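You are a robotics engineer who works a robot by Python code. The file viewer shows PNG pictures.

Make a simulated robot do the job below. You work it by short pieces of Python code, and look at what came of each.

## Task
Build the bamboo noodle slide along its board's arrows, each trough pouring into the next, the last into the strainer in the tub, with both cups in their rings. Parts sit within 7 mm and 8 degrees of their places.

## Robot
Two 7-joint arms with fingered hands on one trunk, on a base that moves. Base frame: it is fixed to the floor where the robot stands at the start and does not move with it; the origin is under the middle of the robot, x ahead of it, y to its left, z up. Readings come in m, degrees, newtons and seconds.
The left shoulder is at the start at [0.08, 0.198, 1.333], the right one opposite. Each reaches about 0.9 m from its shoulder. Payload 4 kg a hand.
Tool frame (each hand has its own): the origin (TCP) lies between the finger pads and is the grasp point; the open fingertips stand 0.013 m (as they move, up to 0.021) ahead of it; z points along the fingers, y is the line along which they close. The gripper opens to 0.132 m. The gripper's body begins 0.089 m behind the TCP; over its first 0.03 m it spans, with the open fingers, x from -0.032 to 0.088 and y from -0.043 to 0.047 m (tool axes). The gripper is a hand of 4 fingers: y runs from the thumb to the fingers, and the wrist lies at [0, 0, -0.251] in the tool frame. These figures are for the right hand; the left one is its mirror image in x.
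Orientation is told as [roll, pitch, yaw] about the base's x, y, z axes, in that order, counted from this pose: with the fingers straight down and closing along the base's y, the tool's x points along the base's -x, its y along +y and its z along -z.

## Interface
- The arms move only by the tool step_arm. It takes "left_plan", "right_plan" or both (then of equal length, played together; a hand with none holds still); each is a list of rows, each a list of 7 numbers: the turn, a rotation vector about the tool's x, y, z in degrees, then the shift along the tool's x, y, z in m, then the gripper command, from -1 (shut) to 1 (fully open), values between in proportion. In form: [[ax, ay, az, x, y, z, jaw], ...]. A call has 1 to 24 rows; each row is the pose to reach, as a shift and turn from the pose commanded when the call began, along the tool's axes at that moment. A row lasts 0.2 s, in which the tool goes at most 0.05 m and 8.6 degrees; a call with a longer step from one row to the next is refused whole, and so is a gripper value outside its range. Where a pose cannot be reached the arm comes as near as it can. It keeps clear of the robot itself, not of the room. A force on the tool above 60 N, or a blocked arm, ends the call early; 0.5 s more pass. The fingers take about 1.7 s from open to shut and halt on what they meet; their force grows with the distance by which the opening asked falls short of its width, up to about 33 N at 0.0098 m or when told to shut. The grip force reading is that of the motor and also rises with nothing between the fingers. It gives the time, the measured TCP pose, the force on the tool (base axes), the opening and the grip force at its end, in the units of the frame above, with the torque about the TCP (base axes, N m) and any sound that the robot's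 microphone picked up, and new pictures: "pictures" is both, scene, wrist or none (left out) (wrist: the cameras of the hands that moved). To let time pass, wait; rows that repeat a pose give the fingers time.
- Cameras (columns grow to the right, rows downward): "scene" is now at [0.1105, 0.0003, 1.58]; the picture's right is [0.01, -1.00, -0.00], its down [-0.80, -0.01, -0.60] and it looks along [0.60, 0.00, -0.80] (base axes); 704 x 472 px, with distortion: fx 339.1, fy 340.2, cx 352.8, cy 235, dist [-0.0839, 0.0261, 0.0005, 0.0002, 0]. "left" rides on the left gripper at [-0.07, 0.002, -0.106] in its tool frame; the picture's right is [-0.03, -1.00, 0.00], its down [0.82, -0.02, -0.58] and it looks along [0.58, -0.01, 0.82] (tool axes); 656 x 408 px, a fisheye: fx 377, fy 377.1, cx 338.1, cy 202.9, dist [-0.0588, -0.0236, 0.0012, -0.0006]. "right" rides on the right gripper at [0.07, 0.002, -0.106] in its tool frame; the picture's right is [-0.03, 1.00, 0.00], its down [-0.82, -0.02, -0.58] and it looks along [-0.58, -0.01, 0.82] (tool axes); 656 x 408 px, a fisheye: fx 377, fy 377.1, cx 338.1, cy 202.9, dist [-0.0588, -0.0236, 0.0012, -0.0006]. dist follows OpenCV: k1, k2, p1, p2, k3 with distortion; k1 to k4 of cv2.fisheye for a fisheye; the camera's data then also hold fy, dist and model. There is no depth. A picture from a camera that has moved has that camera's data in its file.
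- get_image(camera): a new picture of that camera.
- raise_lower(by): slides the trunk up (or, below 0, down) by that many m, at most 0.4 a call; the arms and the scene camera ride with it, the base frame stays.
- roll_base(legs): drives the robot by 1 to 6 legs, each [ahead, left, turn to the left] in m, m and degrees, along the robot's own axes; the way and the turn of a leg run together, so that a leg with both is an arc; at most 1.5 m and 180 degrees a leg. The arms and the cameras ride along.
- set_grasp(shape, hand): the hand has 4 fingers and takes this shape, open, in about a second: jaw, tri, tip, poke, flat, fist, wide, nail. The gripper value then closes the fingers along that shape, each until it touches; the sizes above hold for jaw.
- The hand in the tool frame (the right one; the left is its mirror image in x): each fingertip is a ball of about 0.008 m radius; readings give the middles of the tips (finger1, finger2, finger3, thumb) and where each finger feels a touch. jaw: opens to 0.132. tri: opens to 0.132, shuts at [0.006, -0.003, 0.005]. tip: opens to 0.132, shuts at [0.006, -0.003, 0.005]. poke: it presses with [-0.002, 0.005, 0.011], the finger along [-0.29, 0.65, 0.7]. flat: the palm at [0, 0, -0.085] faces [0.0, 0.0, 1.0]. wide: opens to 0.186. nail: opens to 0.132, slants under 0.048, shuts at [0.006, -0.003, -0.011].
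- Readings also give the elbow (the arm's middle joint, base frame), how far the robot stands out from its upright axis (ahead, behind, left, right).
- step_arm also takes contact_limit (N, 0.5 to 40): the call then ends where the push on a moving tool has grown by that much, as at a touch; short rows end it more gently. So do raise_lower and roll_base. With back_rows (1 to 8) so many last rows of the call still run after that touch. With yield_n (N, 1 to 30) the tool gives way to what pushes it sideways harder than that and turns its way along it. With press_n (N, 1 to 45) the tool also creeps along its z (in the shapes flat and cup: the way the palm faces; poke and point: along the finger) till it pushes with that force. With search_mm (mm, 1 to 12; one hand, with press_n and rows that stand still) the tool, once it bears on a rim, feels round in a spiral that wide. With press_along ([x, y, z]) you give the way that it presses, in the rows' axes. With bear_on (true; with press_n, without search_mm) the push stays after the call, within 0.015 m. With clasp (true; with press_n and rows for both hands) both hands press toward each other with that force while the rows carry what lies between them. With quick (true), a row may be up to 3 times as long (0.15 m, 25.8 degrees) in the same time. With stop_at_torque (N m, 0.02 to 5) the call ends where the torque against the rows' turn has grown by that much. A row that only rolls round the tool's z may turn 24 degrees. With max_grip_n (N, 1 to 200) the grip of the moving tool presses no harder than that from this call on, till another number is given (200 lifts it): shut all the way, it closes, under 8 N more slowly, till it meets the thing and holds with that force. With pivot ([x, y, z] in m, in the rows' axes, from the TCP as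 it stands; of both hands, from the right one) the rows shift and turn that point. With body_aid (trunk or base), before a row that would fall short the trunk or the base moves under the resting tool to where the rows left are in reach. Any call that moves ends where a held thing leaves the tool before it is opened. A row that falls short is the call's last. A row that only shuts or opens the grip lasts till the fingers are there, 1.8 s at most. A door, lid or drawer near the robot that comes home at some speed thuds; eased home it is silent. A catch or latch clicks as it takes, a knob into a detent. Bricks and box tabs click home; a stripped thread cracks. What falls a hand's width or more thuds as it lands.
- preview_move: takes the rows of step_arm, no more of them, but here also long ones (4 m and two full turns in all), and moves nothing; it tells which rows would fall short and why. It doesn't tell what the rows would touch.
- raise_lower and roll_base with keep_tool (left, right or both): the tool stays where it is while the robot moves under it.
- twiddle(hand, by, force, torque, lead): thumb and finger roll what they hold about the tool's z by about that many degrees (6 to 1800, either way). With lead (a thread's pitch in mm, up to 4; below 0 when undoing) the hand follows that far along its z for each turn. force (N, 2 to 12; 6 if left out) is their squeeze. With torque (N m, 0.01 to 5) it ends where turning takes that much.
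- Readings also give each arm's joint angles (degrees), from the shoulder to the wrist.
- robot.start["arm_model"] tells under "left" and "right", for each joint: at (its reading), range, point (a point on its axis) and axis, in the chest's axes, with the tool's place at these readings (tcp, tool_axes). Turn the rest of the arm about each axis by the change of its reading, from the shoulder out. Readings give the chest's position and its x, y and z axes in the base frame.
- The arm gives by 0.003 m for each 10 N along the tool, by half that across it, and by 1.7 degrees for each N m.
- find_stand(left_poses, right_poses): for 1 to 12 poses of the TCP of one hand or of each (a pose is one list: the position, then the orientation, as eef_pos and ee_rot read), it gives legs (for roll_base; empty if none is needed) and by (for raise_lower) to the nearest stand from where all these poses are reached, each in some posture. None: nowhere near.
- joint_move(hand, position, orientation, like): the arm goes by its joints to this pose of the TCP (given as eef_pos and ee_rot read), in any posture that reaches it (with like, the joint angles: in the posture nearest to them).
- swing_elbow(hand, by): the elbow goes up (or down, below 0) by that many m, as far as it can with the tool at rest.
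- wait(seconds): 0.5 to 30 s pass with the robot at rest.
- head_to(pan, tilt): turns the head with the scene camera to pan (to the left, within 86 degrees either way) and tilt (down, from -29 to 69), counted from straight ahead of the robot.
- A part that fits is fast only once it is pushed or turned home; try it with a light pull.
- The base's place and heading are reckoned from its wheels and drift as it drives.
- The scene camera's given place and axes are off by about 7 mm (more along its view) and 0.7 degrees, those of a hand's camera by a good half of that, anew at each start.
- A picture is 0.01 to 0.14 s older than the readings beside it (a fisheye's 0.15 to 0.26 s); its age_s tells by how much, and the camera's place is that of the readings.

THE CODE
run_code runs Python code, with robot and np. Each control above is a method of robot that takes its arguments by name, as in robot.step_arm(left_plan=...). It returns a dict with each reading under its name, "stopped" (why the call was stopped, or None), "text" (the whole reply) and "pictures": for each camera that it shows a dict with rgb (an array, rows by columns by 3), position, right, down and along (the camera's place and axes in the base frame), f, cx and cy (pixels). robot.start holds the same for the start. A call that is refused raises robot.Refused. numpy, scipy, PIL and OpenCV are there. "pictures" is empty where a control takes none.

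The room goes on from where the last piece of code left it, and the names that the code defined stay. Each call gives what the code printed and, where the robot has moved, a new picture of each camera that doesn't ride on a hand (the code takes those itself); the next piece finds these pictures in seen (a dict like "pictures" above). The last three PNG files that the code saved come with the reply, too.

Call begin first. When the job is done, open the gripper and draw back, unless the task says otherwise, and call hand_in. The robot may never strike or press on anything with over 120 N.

Request:
begin()

```text
The code runs in /workdir/runs/start0.
t: 0.0
left_eef_pos: [0.3776, 0.0894, 0.9879]
left_ee_rot: [0.0, 0.0, 0.1]
left_ft_force: [-0.4, 0.0, 0.7]
left_ft_torque: [-0.02, -0.01, -0.02]
left_width: 0.1316
left_grip_force: 0.0
left_shape: jaw
left_fingertips: [[-0.0178, 0.074, 0.0051], [0.0182, 0.0743, 0.0041], [0.0174, -0.0732, 0.0042], [-0.0178, -0.0736, 0.0049]]
left_joint angles: [-20.1, -46.4, 94.9, 68.4, 110.1, 159.2, -139.8]
left_elbow: [0.106, 0.1872, 1.1335]
right_eef_pos: [0.326, -0.2095, 0.9863]
right_ee_rot: [0.0, 0.0, 0.0]
right_ft_force: [0.3, -0.2, -1.0]
right_ft_torque: [0.01, 0.05, 0.0]
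right_width: 0.1321
right_grip_force: 0.1
right_shape: jaw
right_fingertips: [[0.0178, 0.0736, 0.0052], [-0.0183, 0.0739, 0.0056], [-0.0182, -0.074, 0.0052], [0.0179, -0.074, 0.0051]]
right_joint angles: [2.9, -63.6, 91.5, 90.1, 105.8, 163.9, 12.9]
right_elbow: [0.0372, -0.1948, 1.1252]
trunk travel left (down, up): [-0.743, 0.097]
robot x, y, heading: [0.0, -0.002, 0.1]
stands out: [0.473, 0.275, 0.31, 0.293]
chest position: [0.0003, -0.0018, 1.3337]
chest axes: [[1.0, 0.0, -0.0008], [0.0, 1.0, 0.0002], [0.0008, -0.0002, 1.0]]
head pan, tilt: [0.4, 52.9]
at 0 s; pictures: scene
```

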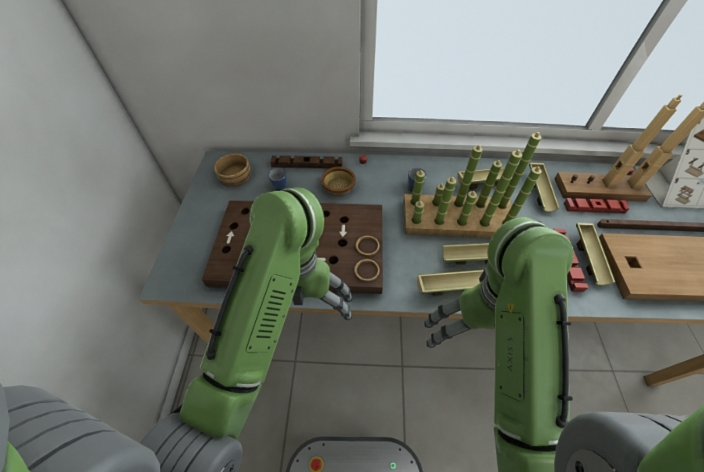

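```python
import cv2, numpy as np
from PIL import Image
print(robot.start.keys())
for k,v in robot.start.items():
    if k not in ('pictures','text'): print(k, v)
p=robot.start['pictures']['scene']
print({k:v for k,v in p.items() if k!='rgb'})
im=Image.fromarray(p['rgb']); im.crop((130,80,704,340)).resize((574*3,260*3),Image.LANCZOS).save('a.png')
print([m for m in dir(robot) if not m.startswith('_')])
```

```text
dict_keys(['stopped', 'text', 't', 'left_eef_pos', 'left_ee_rot', 'left_ft_force', 'left_ft_torque', 'left_width', 'left_grip_force', 'left_shape', 'left_fingertips', 'left_joint angles', 'left_elbow', 'right_eef_pos', 'right_ee_rot', 'right_ft_force', 'right_ft_torque', 'right_width', 'right_grip_force', 'right_shape', 'right_fingertips', 'right_joint angles', 'right_elbow', 'trunk travel left (down, up)', 'robot x, y, heading', 'stands out', 'chest position', 'chest axes', 'head pan, tilt', 'pictures', 'arm_model'])
stopped None
t 0.0
left_eef_pos [0.3776, 0.0894, 0.9879]
left_ee_rot [0.0, 0.0, 0.1]
left_ft_force [-0.4, 0.0, 0.7]
left_ft_torque [-0.02, -0.01, -0.02]
left_width 0.1316
left_grip_force 0.0
left_shape jaw
left_fingertips [[-0.0178, 0.074, 0.0051], [0.0182, 0.0743, 0.0041], [0.0174, -0.0732, 0.0042], [-0.0178, -0.0736, 0.0049]]
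left_joint angles [-20.1, -46.4, 94.9, 68.4, 110.1, 159.2, -139.8]
left_elbow [0.106, 0.1872, 1.1335]
right_eef_pos [0.326, -0.2095, 0.9863]
right_ee_rot [0.0, 0.0, 0.0]
right_ft_force [0.3, -0.2, -1.0]
right_ft_torque [0.01, 0.05, 0.0]
right_width 0.1321
right_grip_force 0.1
right_shape jaw
right_fingertips [[0.0178, 0.0736, 0.0052], [-0.0183, 0.0739, 0.0056], [-0.0182, -0.074, 0.0052], [0.0179, -0.074, 0.0051]]
right_joint angles [2.9, -63.6, 91.5, 90.1, 105.8, 163.9, 12.9]
right_elbow [0.0372, -0.1948, 1.1252]
trunk travel left (down, up) [-0.743, 0.097]
robot x, y, heading [0.0, -0.002, 0.1]
stands out [0.473, 0.275, 0.31, 0.293]
chest position [0.0003, -0.0018, 1.3337]
chest axes [[1.0, 0.0, -0.0008], [0.0, 1.0, 0.0002], [0.0008, -0.0002, 1.0]]
head pan, tilt [0.4, 52.9]
arm_model {'left': {'at': [-20.06, -46.43, 94.86, 68.39, 110.14, 159.22, -139.8], 'range': [[-107.0, 107.0], [-66.0, 124.0], [-26.0, 95.0], [2.0, 147.0], [-164.0, 164.0], [-164.0, 164.0], [-172.0, 172.0]], 'point': [[0.0789, 0.1978, 0.1002], [0.0789, 0.1978, 0.0002], [-0.0353, 0.2395, -0.1157], [0.1053, 0.1882, -0.2001], [0.2024, 0.1527, -0.1881], [0.3763, 0.0892, -0.0943], [0.3763, 0.0892, -0.1643]], 'axis': [[-0.0008, 0.0002, 1.0], [-0.3429, -0.9394, -0.0001], [-0.3429, -0.9394, -0.0001], [-0.3429, -0.9394, -0.0001], [-0.838, 0.306, -0.4519], [-0.662, 0.5591, 0.4993], [-0.0011, 0.0004, 1.0]], 'slides': [False, False, False, False, False, False, False], 'tcp': [0.3765, 0.0891, -0.3457], 'tool_axes': [[-1.0, -0.0001, -0.0011], [-0.0002, 1.0, -0.0004], [0.0011, -0.0004, -1.0]]}, 'right': {'at': [2.89, -63.58, 91.49, 90.14, 105.82, 163.87, 12.94], 'range': [[-107.0, 107.0], [-66.0, 124.0], [-26.0, 95.0], [2.0, 147.0], [-164.0, 164.0], [-164.0, 164.0], [-172.0, 172.0]], 'point': [[0.0789, -0.1973, 0.1003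], [0.0789, -0.1973, 0.0002], [-0.0712, -0.1897, -0.0746], [0.0392, -0.1953, -0.2061], [0.1422, -0.2005, -0.1919], [0.325, -0.2097, -0.0942], [0.325, -0.2097, -0.1642]], 'axis': [[0.0008, -0.0002, -1.0], [-0.0504, -0.9987, 0.0001], [-0.0504, -0.9987, 0.0001], [-0.0504, -0.9987, 0.0001], [0.8811, -0.0444, 0.4709], [0.8444, 0.1937, -0.4995], [0.0009, -0.0002, -1.0]], 'slides': [False, False, False, False, False, False, False], 'tcp': [0.3252, -0.2097, -0.3455], 'tool_axes': [[-1.0, 0.0001, -0.0009], [0.0001, 1.0, -0.0002], [0.0009, -0.0002, -1.0]]}}
{'position': array([1.105e-01, 3.000e-04, 1.580e+00]), 'right': array([ 6.7e-03, -1.0e+00, -2.0e-04]), 'down': array([-0.7977, -0.0052, -0.6031]), 'along': array([ 0.6031,  0.0042, -0.7977]), 'f': 339.1, 'cx': 352.8, 'cy': 235.0, 'fy': 340.2, 'dist': array([-0.0839,  0.0261,  0.0005,  0.0002,  0.    ]), 'model': 'radial', 'age_s': 0.038}
['Refused', 'start']
at 0 s; pictures: a.png
```

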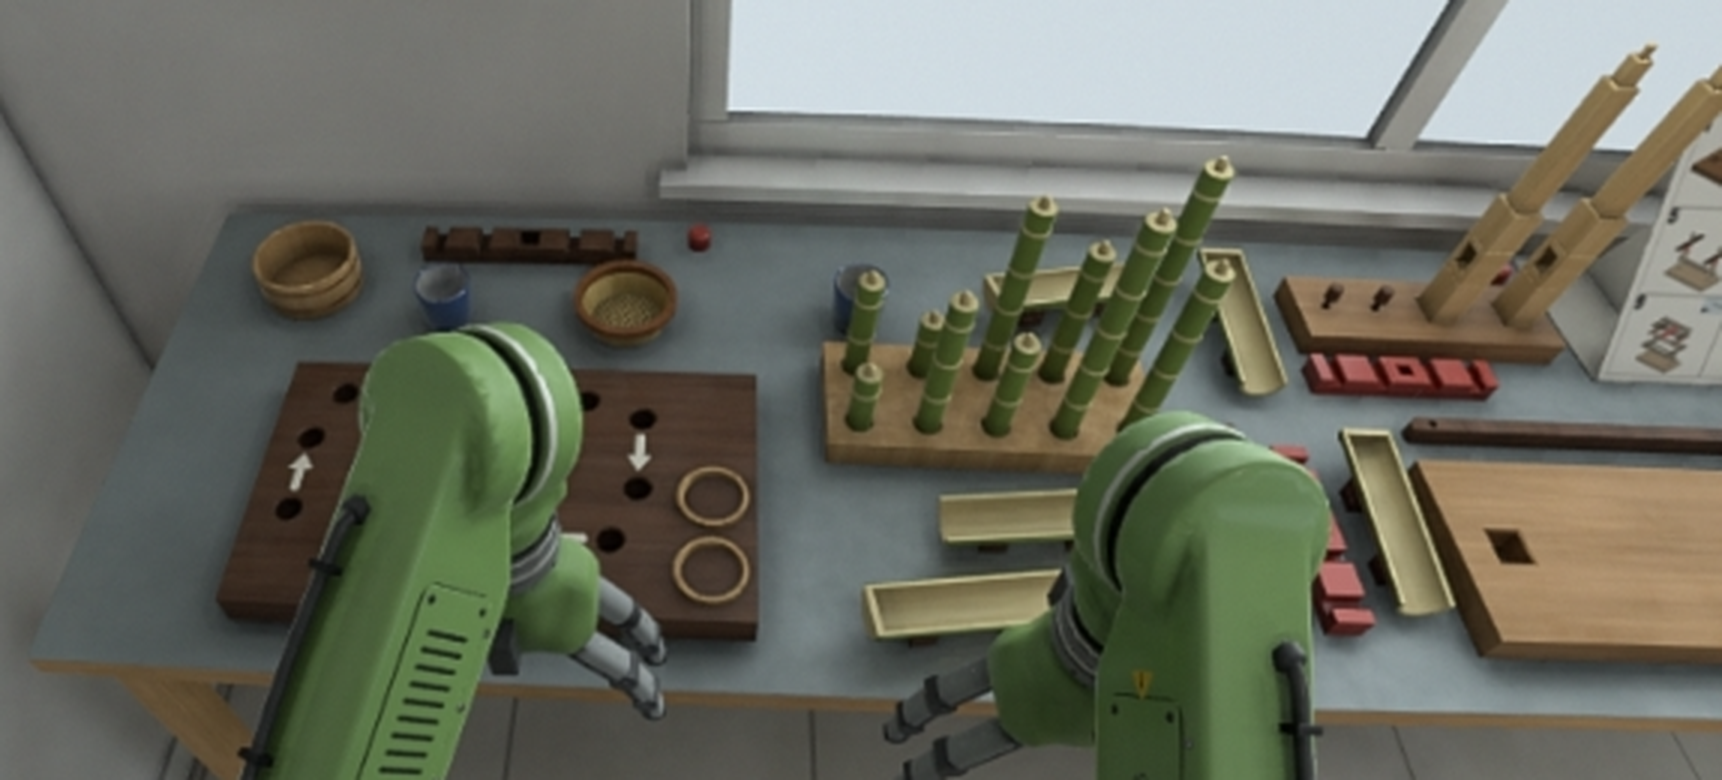

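```python
from scipy.spatial.transform import Rotation as Rot
import time
R0=np.diag([-1.,1,-1])
def rpy2R(r): return Rot.from_euler('xyz',r,degrees=True).as_matrix()@R0
def R2rpy(R): return Rot.from_matrix(R@R0.T).as_euler('xyz',degrees=True)
def save(p,name,scale=1,crop=None):
    im=Image.fromarray(p['rgb'] if isinstance(p,dict) else p)
    if crop: im=im.crop(crop)
    if scale!=1: im=im.resize((int(im.width*scale),int(im.height*scale)),Image.LANCZOS)
    im.save(name)
r=robot.get_image(camera='left'); print(r.keys()); print(r['text'])
pl=r['pictures']['left']; save(pl,'l.png',2)
r=robot.get_image(camera='right'); pr=r['pictures']['right']; save(pr,'r.png',2)
r=robot.head_to(pan=-40,tilt=45); ps=r['pictures']['scene']; save(ps,'s.png',2)
print({k:v for k,v in pl.items() if k!='rgb'})
```

```text
dict_keys(['stopped', 'text', 'taken', 'pictures'])
taken
{'position': array([0.4481, 0.0907, 1.0942]), 'right': array([ 0.0279, -0.9996,  0.001 ]), 'down': array([-0.8158, -0.0222,  0.578 ]), 'along': array([-0.5777, -0.0169, -0.816 ]), 'f': 377.0, 'cx': 338.1, 'cy': 202.9, 'fy': 377.1, 'dist': array([-0.0588, -0.0236,  0.0012, -0.0006]), 'model': 'fisheye', 'age_s': 0.195}
at 1 s; pictures: scene, l.png, r.png, s.png
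```

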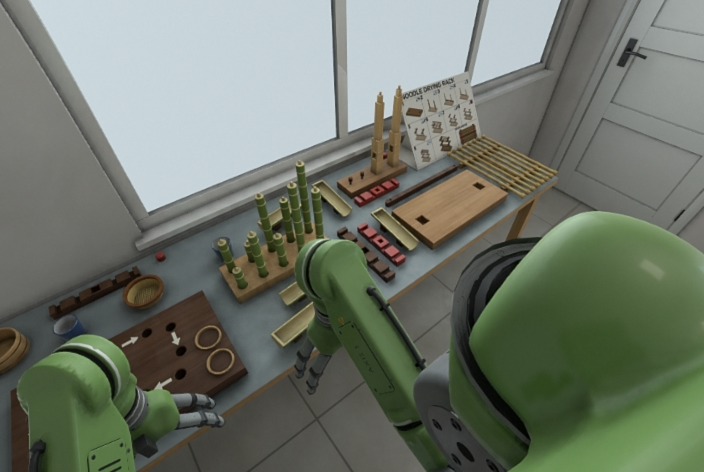

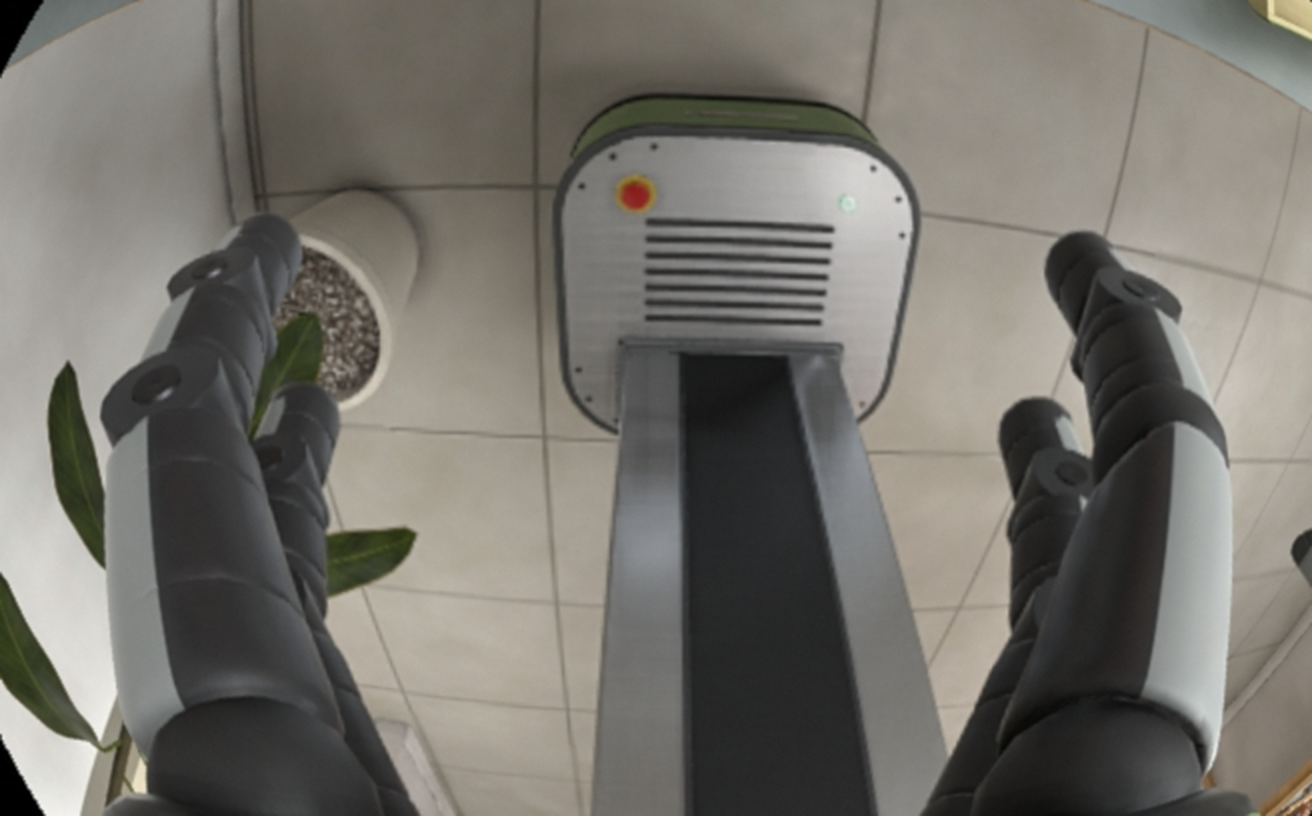

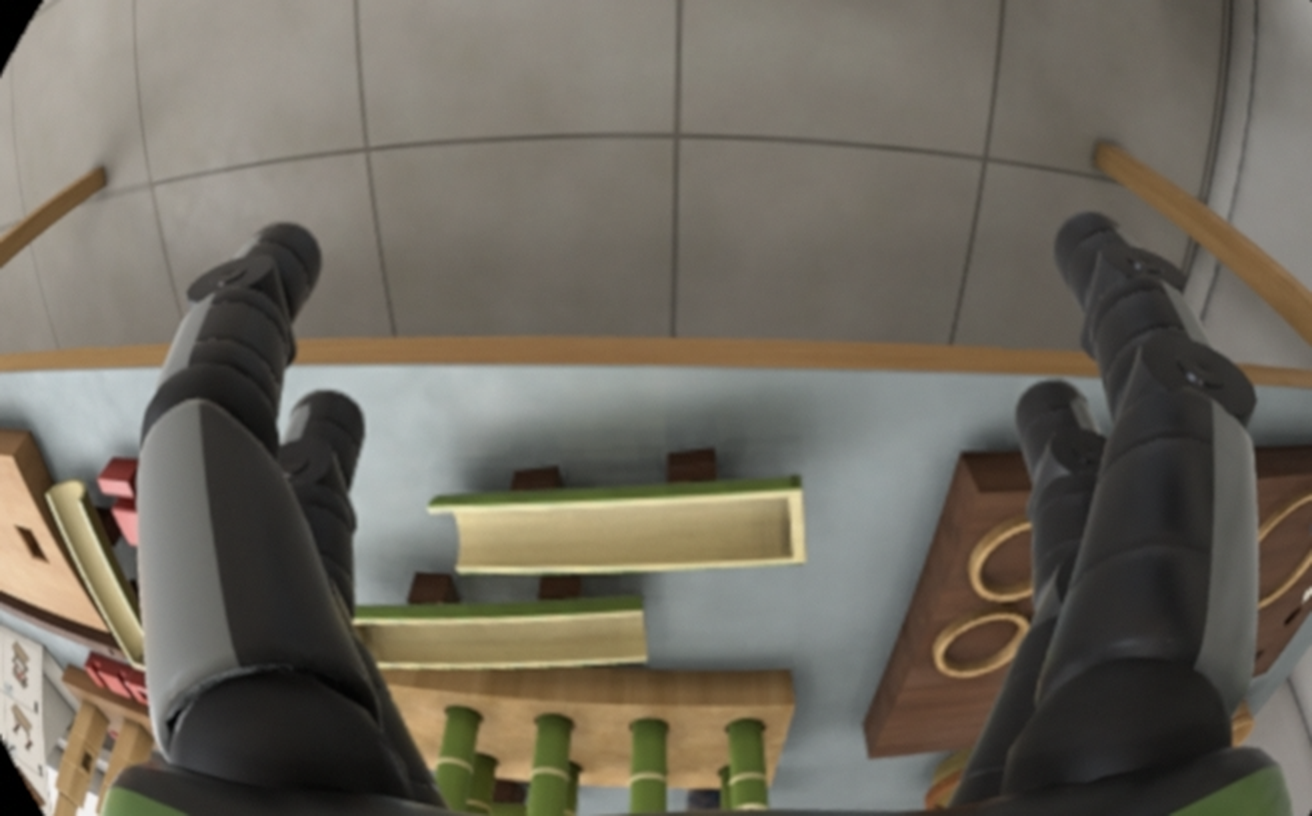

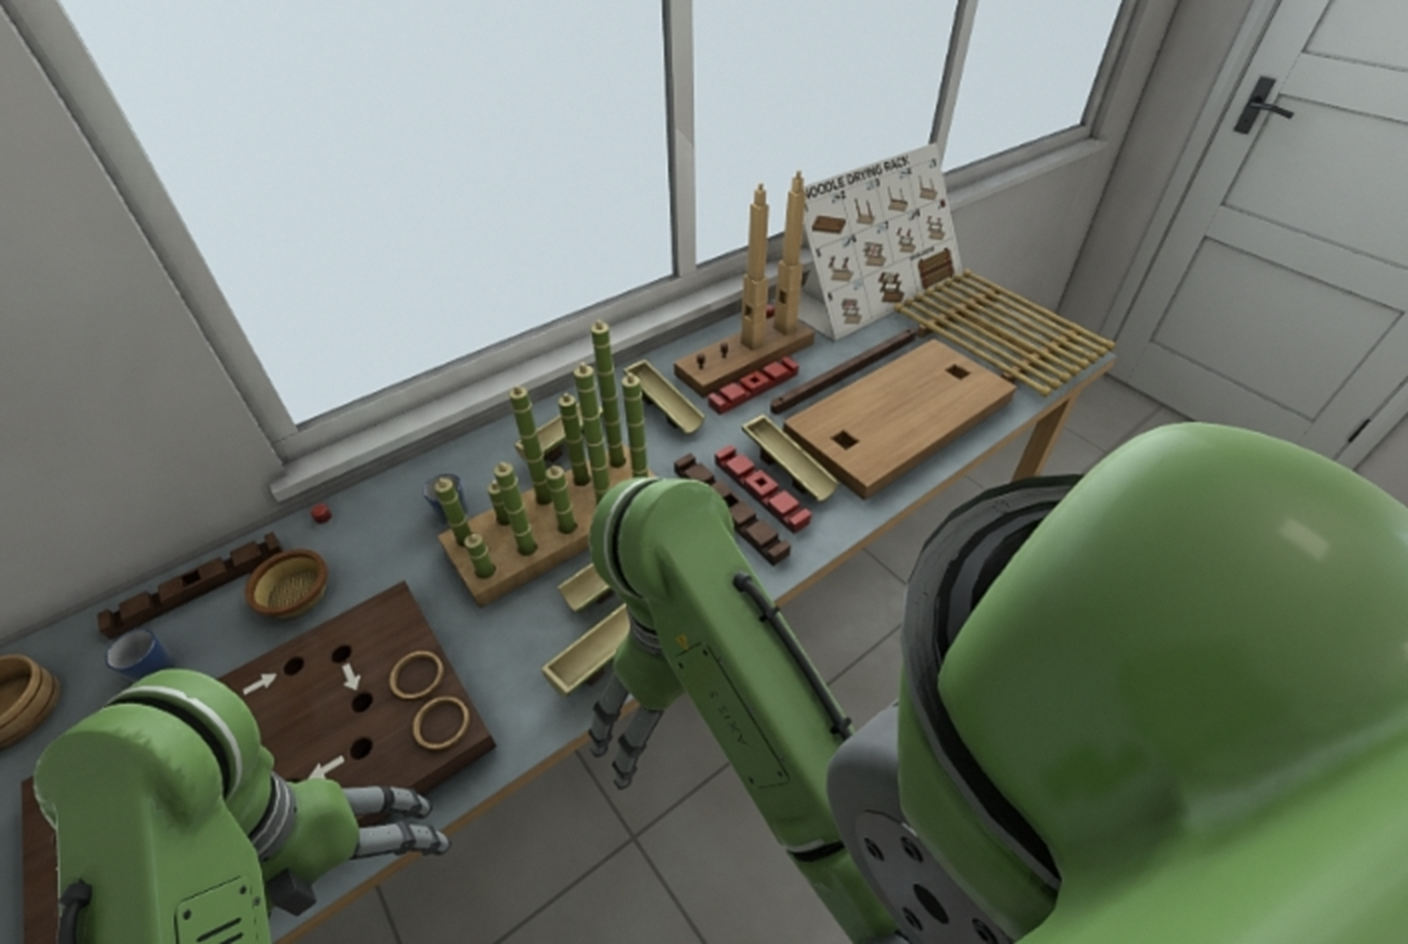

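```python
def camR(p): 
    R=np.stack([p['right'],p['down'],p['along']],1); u,_,vt=np.linalg.svd(R); return u@vt
def Kmat(p): return np.array([[p['f'],0,p['cx']],[0,p['fy'],p['cy']],[0,0,1.]])
def ray(p,uv):
    uv=np.array(uv,float).reshape(-1,1,2)
    if p['model']=='fisheye':
        x=(uv[:,0,0]-p['cx'])/p['f']; y=(uv[:,0,1]-p['cy'])/p['fy']; td=np.hypot(x,y); th=td.copy(); k=p['dist']
        for _ in range(20):
            f=th*(1+k[0]*th**2+k[1]*th**4+k[2]*th**6+k[3]*th**8)-td
            df=1+3*k[0]*th**2+5*k[1]*th**4+7*k[2]*th**6+9*k[3]*th**8
            th=th-f/df
        s=np.sin(th)/np.maximum(td,1e-9); d=np.stack([x*s,y*s,np.cos(th)],1)
    else:
        n=cv2.undistortPointsIter(uv,Kmat(p),np.array(p['dist'],float),None,None,(3,50,1e-9)).reshape(-1,2)
        d=np.c_[n,np.ones(len(n))]; d/=np.linalg.norm(d,axis=1)[:,None]
    return d@camR(p).T
def proj(p,X):
    X=np.array(X,float).reshape(-1,3); c=(X-p['position'])@camR(p); k=p['dist']
    if p['model']=='fisheye':
        r=np.hypot(c[:,0],c[:,1]); th=np.arctan2(r,c[:,2]); td=th*(1+k[0]*th**2+k[1]*th**4+k[2]*th**6+k[3]*th**8)
        s=td/np.maximum(r,1e-12); x=c[:,0]*s; y=c[:,1]*s
    else:
        x0=c[:,0]/c[:,2]; y0=c[:,1]/c[:,2]; r2=x0**2+y0**2; f=1+k[0]*r2+k[1]*r2**2+k[4]*r2**3
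        x=x0*f+2*k[2]*x0*y0+k[3]*(r2+2*x0**2); y=y0*f+k[2]*(r2+2*y0**2)+2*k[3]*x0*y0
    return np.stack([x*p['f']+p['cx'],y*p['fy']+p['cy']],1)
def onz(p,uv,z):
    d=ray(p,uv); t=(z-p['position'][2])/d[:,2]; return p['position']+d*t[:,None]
def tri(obs):
    A=np.zeros((3,3)); b=np.zeros(3)
    for p,uv in obs:
        d=ray(p,uv)[0]; M=np.eye(3)-np.outer(d,d); A+=M; b+=M@p['position']
    X=np.linalg.solve(A,b); return X,[np.round(proj(p,X)[0]-np.array(uv),1).tolist() for p,uv in obs]
np.set_printoptions(precision=4,suppress=True,linewidth=160)
p0=robot.start['pictures']['scene']
def a(u,v): return (130+(u+.5)/3-.5,80+(v+.5)/3-.5)
print('board corner top',tri([(p0,a(757,624)),(pr,(961/2,453/2))]))
print('board corner far',tri([(p0,a(757,376)),(pr,(868/2,757/2))]))
print('ring',tri([(p0,a(712,496)),(pr,(982/2,645/2))]))
print('trough corner',tri([(p0,a(864,586)),(pr,(805/2,562/2))]))
print('wall',onz(pl,[(125,20),(130,100)],0))
print('pot',onz(pl,[(178,95),(208,120)],0))
print('table',onz(p0,[a(33,660),a(228,213),a(1700,712)],0.75))
```

```text
board corner top (array([ 0.5151, -0.0661,  0.8002]), [[-2.2, 5.3], [-5.0, 12.4]])
board corner far (array([ 0.7848, -0.0771,  0.8296]), [[-1.5, 1.3], [-2.8, 2.5]])
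ring (array([ 0.6318, -0.03  ,  0.838 ]), [[-1.5, 2.0], [-3.1, 4.2]])
trough corner (array([ 0.5392, -0.1552,  0.8401]), [[-1.8, 2.0], [-4.2, 5.1]])
wall [[0.3801 0.7781 0.    ]
 [0.0878 0.7963 0.    ]]
pot [[ 0.0886  0.5999  0.    ]
 [-0.0063  0.5023  0.    ]]
table [[ 0.5112  0.5895  0.75  ]
 [ 1.1428  0.5776  0.75  ]
 [ 0.4639 -0.939   0.75  ]]
at 1 s; pictures: none, as the robot has not moved
```

```python
S=dict(robot.start)
JAW={'left':1.0,'right':1.0}
def upd(r):
    for k,v in r.items():
        if k not in('pictures',): S[k]=v
    return r
def pose(h): return np.array(S[h+'_eef_pos'],float), rpy2R(S[h+'_ee_rot'])
def brief(h):
    return f"{h} pos {S[h+'_eef_pos']} rot {S[h+'_ee_rot']} F {S[h+'_ft_force']} T {S[h+'_ft_torque']} w {S[h+'_width']} g {S[h+'_grip_force']} q {S[h+'_joint angles']} stop {S['stopped']}"
def rows_to(h,P,R=None,jaw=None,step=0.04,astep=7.5,n=None,frm=None):
    p0,Rc=frm if frm is not None else pose(h)
    if R is None: R=Rc
    if P is None: P=p0
    d=Rc.T@(np.array(P,float)-p0); rv=Rot.from_matrix(Rc.T@R).as_rotvec(degrees=True)
    if n is None: n=int(max(1,np.ceil(np.linalg.norm(d)/step),np.ceil(np.linalg.norm(rv)/astep)))
    j=JAW[h] if jaw is None else jaw
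    return [list(map(float,np.r_[rv*(i+1)/n,d*(i+1)/n,j])) for i in range(n)]
def move(h,P=None,R=None,jaw=None,step=0.04,astep=7.5,hold=0,quiet=False,**kw):
    if R is not None and np.array(R).shape==(3,): R=rpy2R(R)
    p0,Rc=pose(h)
    if R is None: R=Rc
    if P is None: P=p0
    while True:
        rows=rows_to(h,P,R,jaw,step,astep)
        last=len(rows)+hold<=24
        rows=rows+[rows[-1]]*hold if last else rows[:min(24,len(rows)-1)]
        r=upd(robot.step_arm(**{h+'_plan':rows},**kw))
        if jaw is not None: JAW[h]=jaw
        if last or r['stopped']: break
    if not quiet: print(brief(h))
    return r
def prev(h,P,R=None):
    if R is not None and np.array(R).shape==(3,): R=rpy2R(R)
    rows=rows_to(h,P,R,n=8)
    r=robot.preview_move(**{h+'_plan':rows}); print(r['text']); return r
prev('left',[0.25,0.42,1.0],[0,0,60]); prev('right',[0.22,-0.42,1.0],[0,0,-30])
```

```text
left hand would fall short: row 4, 5, 6, 7, 8 (row 4: the arm would meet the robot's body; short by 0.036 m and 6.0 degrees; the last pose is in reach with the trunk moved by 0.05 m; with body_aid the robot looks for a place from which the rows are in reach)
left fingertips at the last pose, as now bent (base frame): [[0.195, 0.472, 0.994], [0.177, 0.441, 0.994], [0.305, 0.367, 0.994], [0.323, 0.398, 0.994]]
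right hand would fall short: row 1, 2, 3, 4, 5, 6, 7, 8 (row 1: the arm would meet the robot's body; short by 0.017 m and 2.0 degrees; the last pose is in reach with the trunk moved by 0.05 m; with body_aid the robot looks for a place from which the rows are in reach)
right fingertips at the last pose, as now bent (base frame): [[0.241, -0.347, 0.996], [0.273, -0.365, 0.996], [0.199, -0.494, 0.996], [0.167, -0.476, 0.996]]
at 1 s; pictures: scene
```

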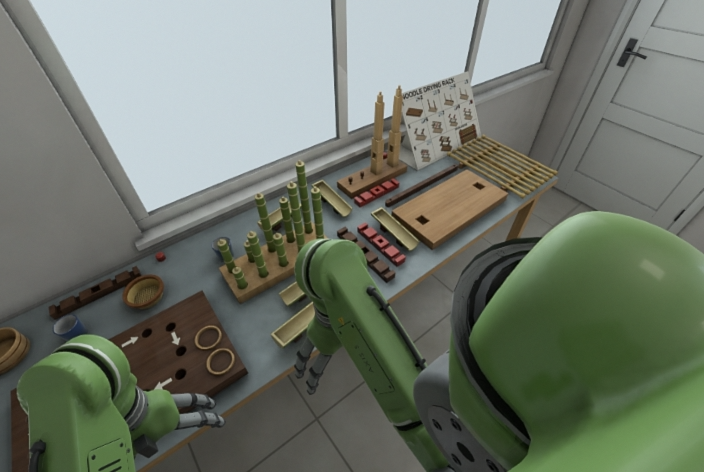

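```python
prev('left',[0.33,0.48,0.98],[0,0,70]); prev('right',[0.30,-0.50,0.98],[0,0,-40])
```

```text
left hand would fall short: row 3, 4, 5, 6, 7, 8 (row 3: the arm would meet the robot's body; short by 0.008 m and 1.0 degrees; another posture of the arm reaches the last pose; with body_aid the robot looks for a place from which the rows are in reach)
left fingertips at the last pose, as now bent (base frame): [[0.267, 0.522, 0.974], [0.255, 0.488, 0.974], [0.394, 0.437, 0.974], [0.406, 0.471, 0.974]]
right hand would fall short: row 1, 2, 3, 4, 5, 6, 7, 8 (row 1: the arm would meet the robot's body; short by 0.024 m and 3.0 degrees; another posture of the arm reaches the last pose; with body_aid the robot looks for a place from which the rows are in reach)
right fingertips at the last pose, as now bent (base frame): [[0.334, -0.432, 0.976], [0.361, -0.455, 0.976], [0.266, -0.569, 0.976], [0.239, -0.546, 0.976]]
at 1 s; pictures: scene
```

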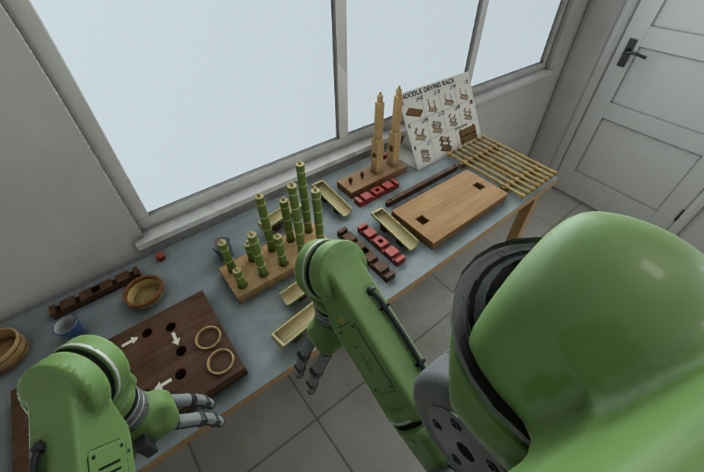

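```python
AM=robot.start['arm_model']
def fk(h,q,chest=None,full=False):
    m=AM[h]; R=np.eye(3); t=np.zeros(3); pts=[]; axs=[]
    for i in range(7):
        a_=np.array(m['axis'][i]); a_=a_/np.linalg.norm(a_); p=np.array(m['point'][i])
        pts.append(R@p+t); axs.append(R@a_)
        Ri=Rot.from_rotvec(a_*np.radians(q[i]-m['at'][i])).as_matrix()
        t=t+R@(p-Ri@p); R=R@Ri
    P=R@np.array(m['tcp'])+t; Rt=R@np.array(m['tool_axes']).T
    if chest is None: chest=(np.array(S['chest position']),np.array(S['chest axes']).T)
    c,Rc=chest
    if full: return c+Rc@P, Rc@Rt, np.array(pts)@Rc.T+c, np.array(axs)@Rc.T
    return c+Rc@P, Rc@Rt
def ik(h,P,R,q0=None,chest=None,it=100):
    q=np.array(S[h+'_joint angles'] if q0 is None else q0,float); lo,hi=np.array(AM[h]['range']).T
    for k in range(it):
        p,Rr,pts,axs=fk(h,q,chest,True)
        e=np.r_[P-p,0.3*Rot.from_matrix(R@Rr.T).as_rotvec()]
        if np.linalg.norm(e)<2e-4: break
        J=np.r_[np.cross(axs,p-pts).T,0.3*axs.T]
        for _ in range(2):
            dq=np.degrees(J.T@np.linalg.solve(J@J.T+1e-4*np.eye(6),e))
            blk=((q>=hi-1)&(dq>0))|((q<=lo+1)&(dq<0))
            if not blk.any(): break
            J[:,blk]=0
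        dq*=min(1,15/np.abs(dq).max())
        q=np.clip(q+dq,lo+1,hi-1)
    return q,np.linalg.norm(e)
for h in('left','right'):
    p,R,pts,axs=fk(h,S[h+'_joint angles'],full=True); print(p,R2rpy(R)); print(pts)
r=upd(robot.raise_lower(by=0.09)); print(r['text'])
prev('left',[0.40,0.50,1.02],[0,0,70]); prev('right',[0.38,-0.52,1.02],[0,0,-40])
```

```text
[0.3769 0.0872 0.9882] [ 0.0079 -0.1158 -0.0233]
[[ 0.0793  0.196   1.4339]
 [ 0.0792  0.196   1.3339]
 [-0.035   0.2378  1.218 ]
 [ 0.1056  0.1864  1.1337]
 [ 0.2027  0.1508  1.1457]
 [ 0.3765  0.0872  1.2396]
 [ 0.3765  0.0872  1.1696]]
[ 0.325  -0.2114  0.9877] [ 0.0102  0.0509 -0.0001]
[[ 0.0793 -0.1991  1.4339]
 [ 0.0792 -0.1991  1.3338]
 [-0.071  -0.1915  1.2592]
 [ 0.0393 -0.197   1.1276]
 [ 0.1423 -0.2023  1.1416]
 [ 0.3253 -0.2115  1.239 ]
 [ 0.3251 -0.2115  1.169 ]]
t: 3.1
left_eef_pos: [0.3781, 0.0893, 1.0761]
left_ee_rot: [0.0, 0.1, 0.1]
left_ft_force: [-0.5, -0.5, 0.1]
left_ft_torque: [-0.03, 0.0, 0.0]
left_width: 0.1316
left_grip_force: 0.0
left_shape: jaw
left_fingertips: [[-0.0178, 0.074, 0.0051], [0.0182, 0.0743, 0.0041], [0.0174, -0.0732, 0.0042], [-0.0178, -0.0736, 0.0049]]
left_joint angles: [-20.0, -47.0, 96.2, 67.4, 110.7, 158.6, -139.3]
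left_elbow: [0.1067, 0.1882, 1.2267]
right_eef_pos: [0.3268, -0.2096, 1.077]
right_ee_rot: [0.0, 0.1, 0.0]
right_ft_force: [-0.5, -0.6, -0.6]
right_ft_torque: [0.03, 0.02, -0.01]
right_width: 0.1321
right_grip_force: 0.1
right_shape: jaw
right_fingertips: [[0.0178, 0.0736, 0.0052], [-0.0183, 0.0739, 0.0056], [-0.0182, -0.074, 0.0052], [0.0179, -0.074, 0.0051]]
right_joint angles: [2.8, -63.8, 92.1, 89.9, 105.2, 164.5, 12.4]
right_elbow: [0.0408, -0.1968, 1.2162]
trunk travel left (down, up): [-0.833, 0.007]
robot x, y, heading: [0.0, -0.002, 0.1]
stands out: [0.473, 0.275, 0.31, 0.293]
chest position: [0.0009, -0.0003, 1.4207]
chest axes: [[1.0, 0.0, -0.0008], [0.0, 1.0, 0.0002], [0.0008, -0.0002, 1.0]]
head pan, tilt: [-40.0, 44.9]
left hand would fall short: row 3, 4, 5, 6, 7, 8 (row 3: the arm would meet the robot's body; short by 0.011 m and 2.0 degrees; another posture of the arm reaches the last pose; with body_aid the robot looks for a place from which the rows are in reach)
left fingertips at the last pose, as now bent (base frame): [[0.337, 0.542, 1.016], [0.324, 0.508, 1.016], [0.463, 0.457, 1.016], [0.476, 0.491, 1.016]]
right hand would fall short: row 1, 2, 3, 4, 5, 6, 7, 8 (row 1: the arm would meet the robot's body; short by 0.028 m and 3.0 degrees; another posture of the arm reaches the last pose; with body_aid the robot looks for a place from which the rows are in reach)
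right fingertips at the last pose, as now bent (base frame): [[0.413, -0.452, 1.016], [0.441, -0.475, 1.016], [0.345, -0.589, 1.015], [0.318, -0.565, 1.015]]
at 3 s; pictures: scene
```

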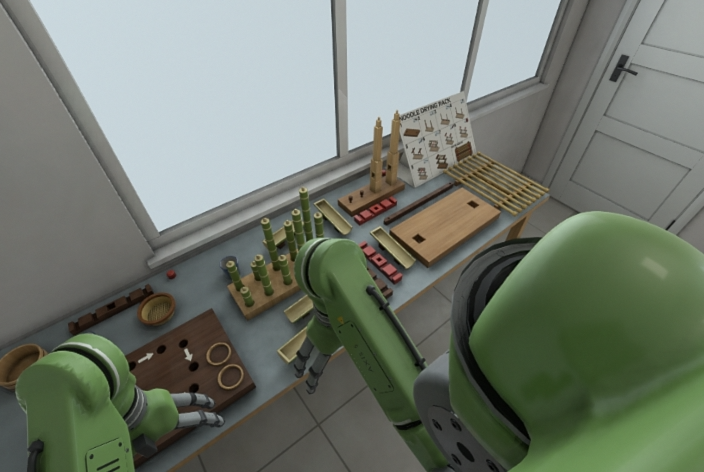

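```python
def prevpath(h,wps):
    p0,Rc=pose(h); rows=[]
    for P,R in wps:
        if np.array(R).shape==(3,): R=rpy2R(R)
        rows+=rows_to(h,P,R,n=1)
    r=robot.preview_move(**{h+'_plan':rows}); print(r['text'].split('\n')[0]); return r
wl=[([0.50,0.12,1.06],[0,0,15]),([0.50,0.35,1.06],[0,0,50]),([0.40,0.52,1.06],[0,0,80])]
wr=[([0.48,-0.21,1.05],[0,0,0]),([0.45,-0.42,1.05],[0,0,-25]),([0.32,-0.57,1.05],[0,0,-50])]
prevpath('left',wl); prevpath('right',wr)
```

```text
every row is in reach
every row is in reach
at 3 s; pictures: scene
```

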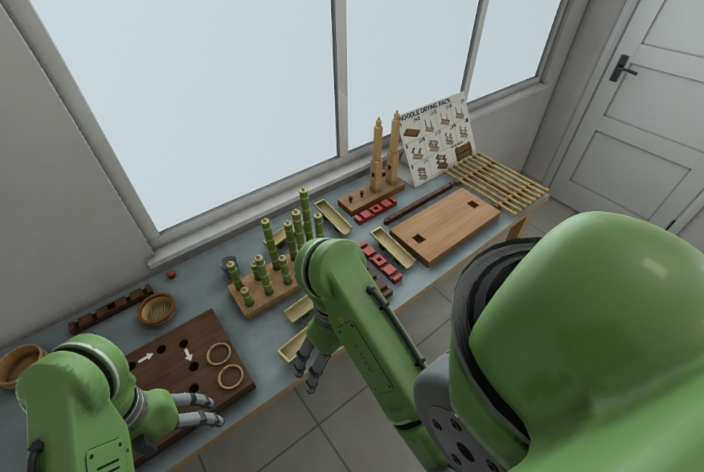

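```python
for P,R in wl: move('left',P,R)
for P,R in wr: move('right',P,R)
r=upd(robot.head_to(pan=10,tilt=52)); s1=r['pictures']['scene']
save(s1,'a.png',4,(170,120,520,340))
r=upd(robot.head_to(pan=-22,tilt=50)); s2=r['pictures']['scene']
save(s2,'b.png',4,(170,100,540,340))
```

```text
left pos [0.4994, 0.1196, 1.0598] rot [0.0, 0.0, 14.7] F [0.8, 0.1, 0.8] T [-0.01, 0.02, 0.02] w 0.1316 g 0.1 q [-10.5, -13.3, 79.4, 46.7, 119.4, 148.4, -125.3] stop None
left pos [0.4999, 0.3496, 1.064] rot [0.0, 0.1, 50.3] F [-0.5, 0.0, -0.3] T [0.02, -0.03, 0.03] w 0.1316 g 0.1 q [19.9, -6.6, 75.3, 44.1, 119.7, 148.1, -119.9] stop None
left pos [0.4013, 0.5208, 1.0545] rot [-0.1, -0.1, 80.1] F [-1.4, 0.3, 0.0] T [0.01, 0.0, 0.04] w 0.1316 g 0.0 q [45.2, -3.8, 71.0, 45.1, 121.1, 146.4, -114.0] stop None
right pos [0.4811, -0.2113, 1.0504] rot [0.0, 0.1, 0.0] F [0.3, 0.0, 0.5] T [-0.01, -0.01, 0.01] w 0.1321 g 0.0 q [2.1, -20.2, 79.0, 54.7, 118.3, 149.9, 26.2] stop None
right pos [0.4466, -0.4201, 1.0484] rot [0.5, 0.1, -24.9] F [-0.1, 0.1, 0.5] T [-0.02, 0.0, 0.02] w 0.1321 g 0.2 q [31.5, -11.1, 73.1, 51.0, 120.0, 148.5, 23.0] stop None
right pos [0.324, -0.5691, 1.053] rot [-0.4, -0.2, -50.2] F [0.0, 0.3, -0.2] T [0.01, 0.0, -0.02] w 0.1321 g 0.1 q [56.7, -7.0, 70.5, 48.8, 120.7, 146.5, 24.3] stop None
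at 17 s; pictures: scene, a.png, b.png
```

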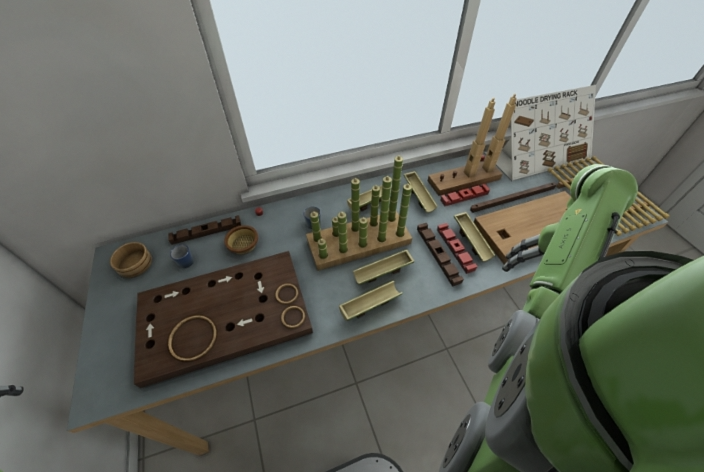

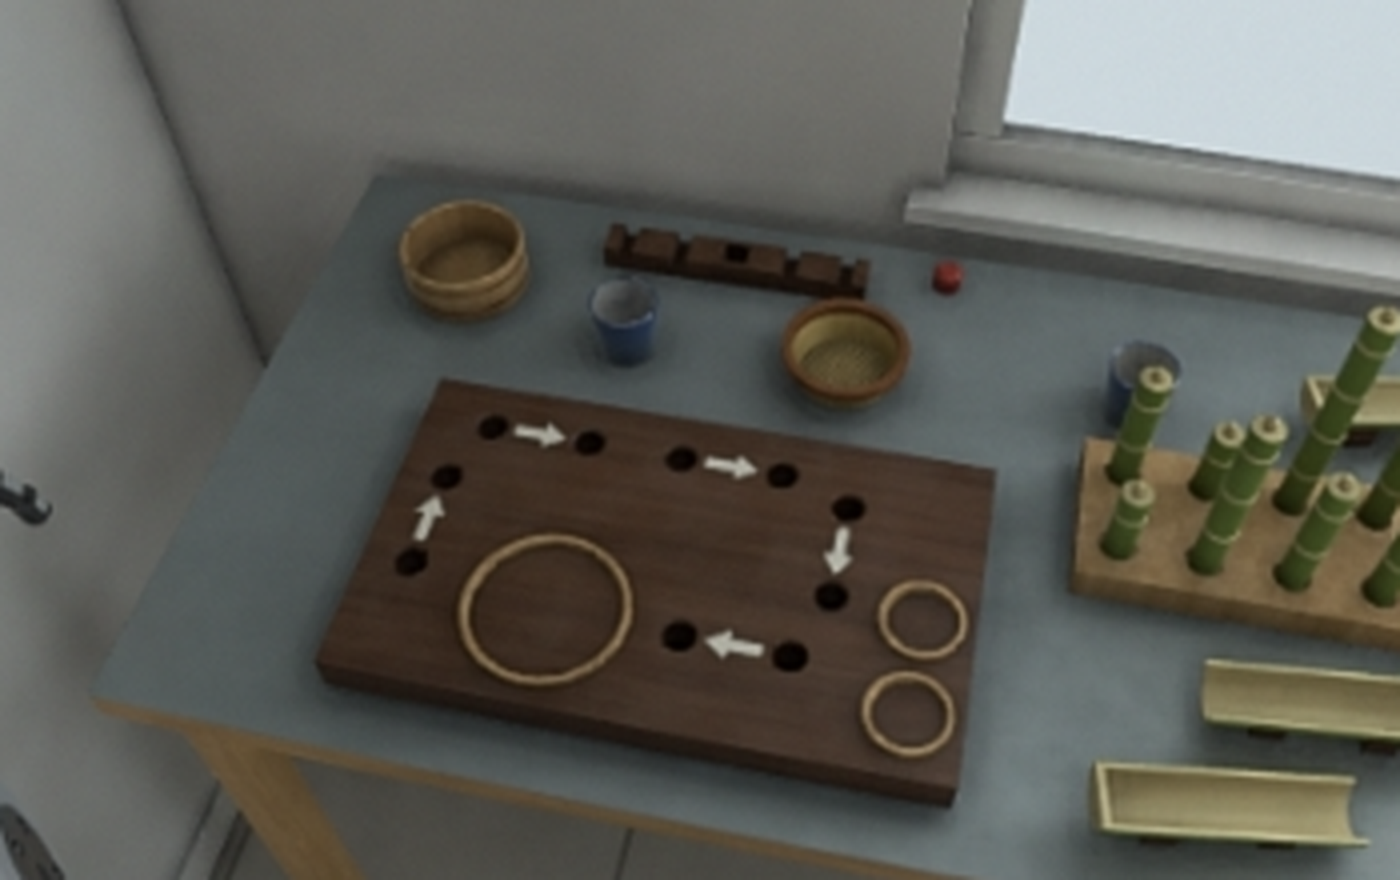

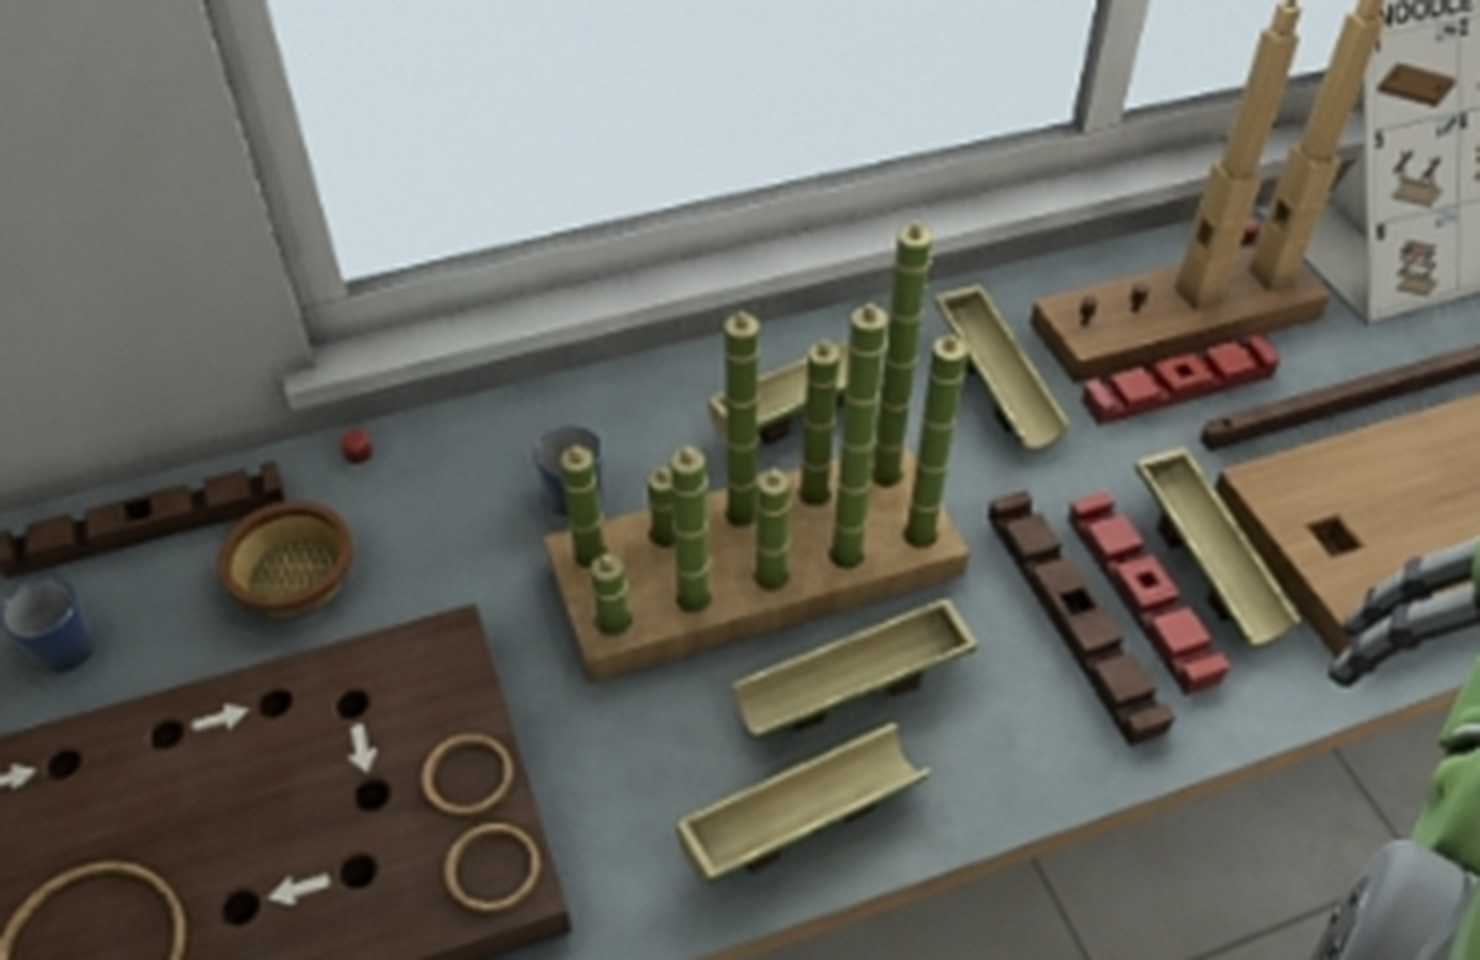

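```python
def z_(u,v,sc,c): return (c[0]+(u+.5)/sc-.5,c[1]+(v+.5)/sc-.5)
A=lambda u,v:z_(u,v,4,(170,120)); B=lambda u,v:z_(u,v,4,(170,100))
holes_px=[(411,561),(447,477),(493,428),(590,442),(681,459),(782,475),(848,508),(831,596),(790,656),(680,635)]
for zz in (0.83,):
    H=onz(s1,[A(*u) for u in holes_px],zz); print(H, np.linalg.norm(np.diff(H,axis=0),axis=1))
print('rings',onz(s1,[A(546,609),A(923,619),A(908,713)],0.835))
bases=[(613,622),(694,600),(772,578),(848,557),(922,537),(590,556),(664,536),(742,515),(816,496),(888,477)]
tops=[(607,566),(687,460),(773,481),(868,317),(949,348),(577,460),(661,478),(741,323),(822,352),(913,235)]
Bs=onz(s2,[B(*u) for u in bases],0.83)
for b,t in zip(Bs,tops):
    d=ray(s2,B(*t))[0]; o=s2['position']; k=np.dot(b[:2]-o[:2],d[:2])/np.dot(d[:2],d[:2]); print(b,(o+k*d)[2]-0.83)
def tips(h): print(S[h+'_shape'],S[h+'_width'],S[h+'_grip_force'],S[h+'_fingertips'])
for sh in('jaw','tri','tip'):
    upd(robot.set_grasp(shape=sh,hand='right')); tips('right')
    for j in(0,-0.5,-1):
        move('right',jaw=j,quiet=True); tips('right')
        if j==-0.5: save(robot.get_image(camera='right')['pictures']['right'],sh+'.png',1.5)
    move('right',jaw=1,quiet=True)
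```

```text
[[0.6279 0.3505 0.83  ]
 [0.709  0.3472 0.83  ]
 [0.7634 0.3251 0.83  ]
 [0.7628 0.2439 0.83  ]
 [0.7584 0.1685 0.83  ]
 [0.7564 0.087  0.83  ]
 [0.7335 0.0319 0.83  ]
 [0.6519 0.0346 0.83  ]
 [0.5969 0.057  0.83  ]
 [0.6004 0.1379 0.83  ]] [0.0812 0.0587 0.0812 0.0756 0.0815 0.0597 0.0816 0.0594 0.0809]
rings [[ 0.6019  0.2377  0.835 ]
 [ 0.6406 -0.0339  0.835 ]
 [ 0.5634 -0.0304  0.835 ]]
[ 0.7305 -0.1807  0.83  ] 0.06937845528914532
[ 0.7271 -0.2472  0.83  ] 0.16055187238719149
[ 0.7245 -0.3131  0.83  ] 0.11452928693215869
[ 0.7214 -0.3789  0.83  ] 0.2530105393956458
[ 0.7178 -0.4445  0.83  ] 0.20633278481439155
[ 0.8006 -0.1847  0.83  ] 0.11323386770454036
[ 0.7981 -0.2479  0.83  ] 0.07013136928195529
[ 0.7953 -0.316   0.83  ] 0.20884569689422905
[ 0.7916 -0.382   0.83  ] 0.1617612546450481
[ 0.7885 -0.4481  0.83  ] 0.25372517653443183
jaw 0.1321 0.0 [[0.0178, 0.0736, 0.0052], [-0.0183, 0.0739, 0.0056], [-0.0182, -0.074, 0.0052], [0.0179, -0.074, 0.0051]]
jaw 0.0653 0.0 [[0.0183, 0.0399, 0.0047], [-0.0178, 0.0397, 0.0055], [-0.0173, -0.0405, 0.0045], [0.0182, -0.0409, 0.0051]]
jaw 0.0312 0.0 [[0.0185, 0.0224, 0.0047], [-0.0175, 0.0229, 0.0044], [-0.0178, -0.0232, 0.0043], [0.0176, -0.0241, 0.0054]]
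jaw 0.0 32.8 [[0.0174, 0.006, 0.004], [-0.0184, 0.0046, 0.0039], [-0.0182, -0.0043, 0.0045], [0.0172, -0.0041, 0.0039]]
tri 0.1316 0.0 [[0.0183, 0.0748, 0.0051], [-0.0175, 0.0726, 0.0065], [-0.018, -0.0739, 0.0061], [0.0177, -0.0744, 0.0046]]
tri 0.0662 0.1 [[0.0178, 0.0405, 0.005], [-0.0183, 0.0414, 0.0045], [-0.018, -0.0399, 0.0053], [0.0183, -0.0408, 0.0046]]
tri 0.0306 0.1 [[0.0183, 0.0216, 0.0053], [-0.0172, 0.0222, 0.0054], [-0.0184, -0.0218, 0.0042], [0.018, -0.0229, 0.0049]]
tri 0.0001 13.5 [[0.0181, 0.0081, 0.0056], [-0.018, 0.0072, 0.0055], [-0.0186, -0.006, 0.006], [0.0184, -0.0044, 0.006]]
tip 0.1317 0.0 [[0.0176, 0.0748, 0.0046], [-0.0177, 0.0734, 0.0047], [-0.0177, -0.0744, 0.0057], [0.0186, -0.0735, 0.0047]]
tip 0.0651 0.2 [[0.018, 0.0413, 0.005], [-0.0179, 0.0397, 0.0051], [-0.0184, -0.0398, 0.0052], [0.018, -0.0406, 0.005]]
tip 0.0309 0.1 [[0.0179, 0.0231, 0.0057], [-0.0182, 0.0236, 0.0056], [-0.0177, -0.022, 0.0049], [0.0182, -0.0235, 0.0051]]
tip 0.0 24.1 [[0.0175, 0.0062, 0.0058], [-0.0176, 0.0072, 0.0063], [-0.018, -0.006, 0.0064], [0.018, -0.0045, 0.0064]]
at 39 s; pictures: scene, jaw.png, tri.png, tip.png
```

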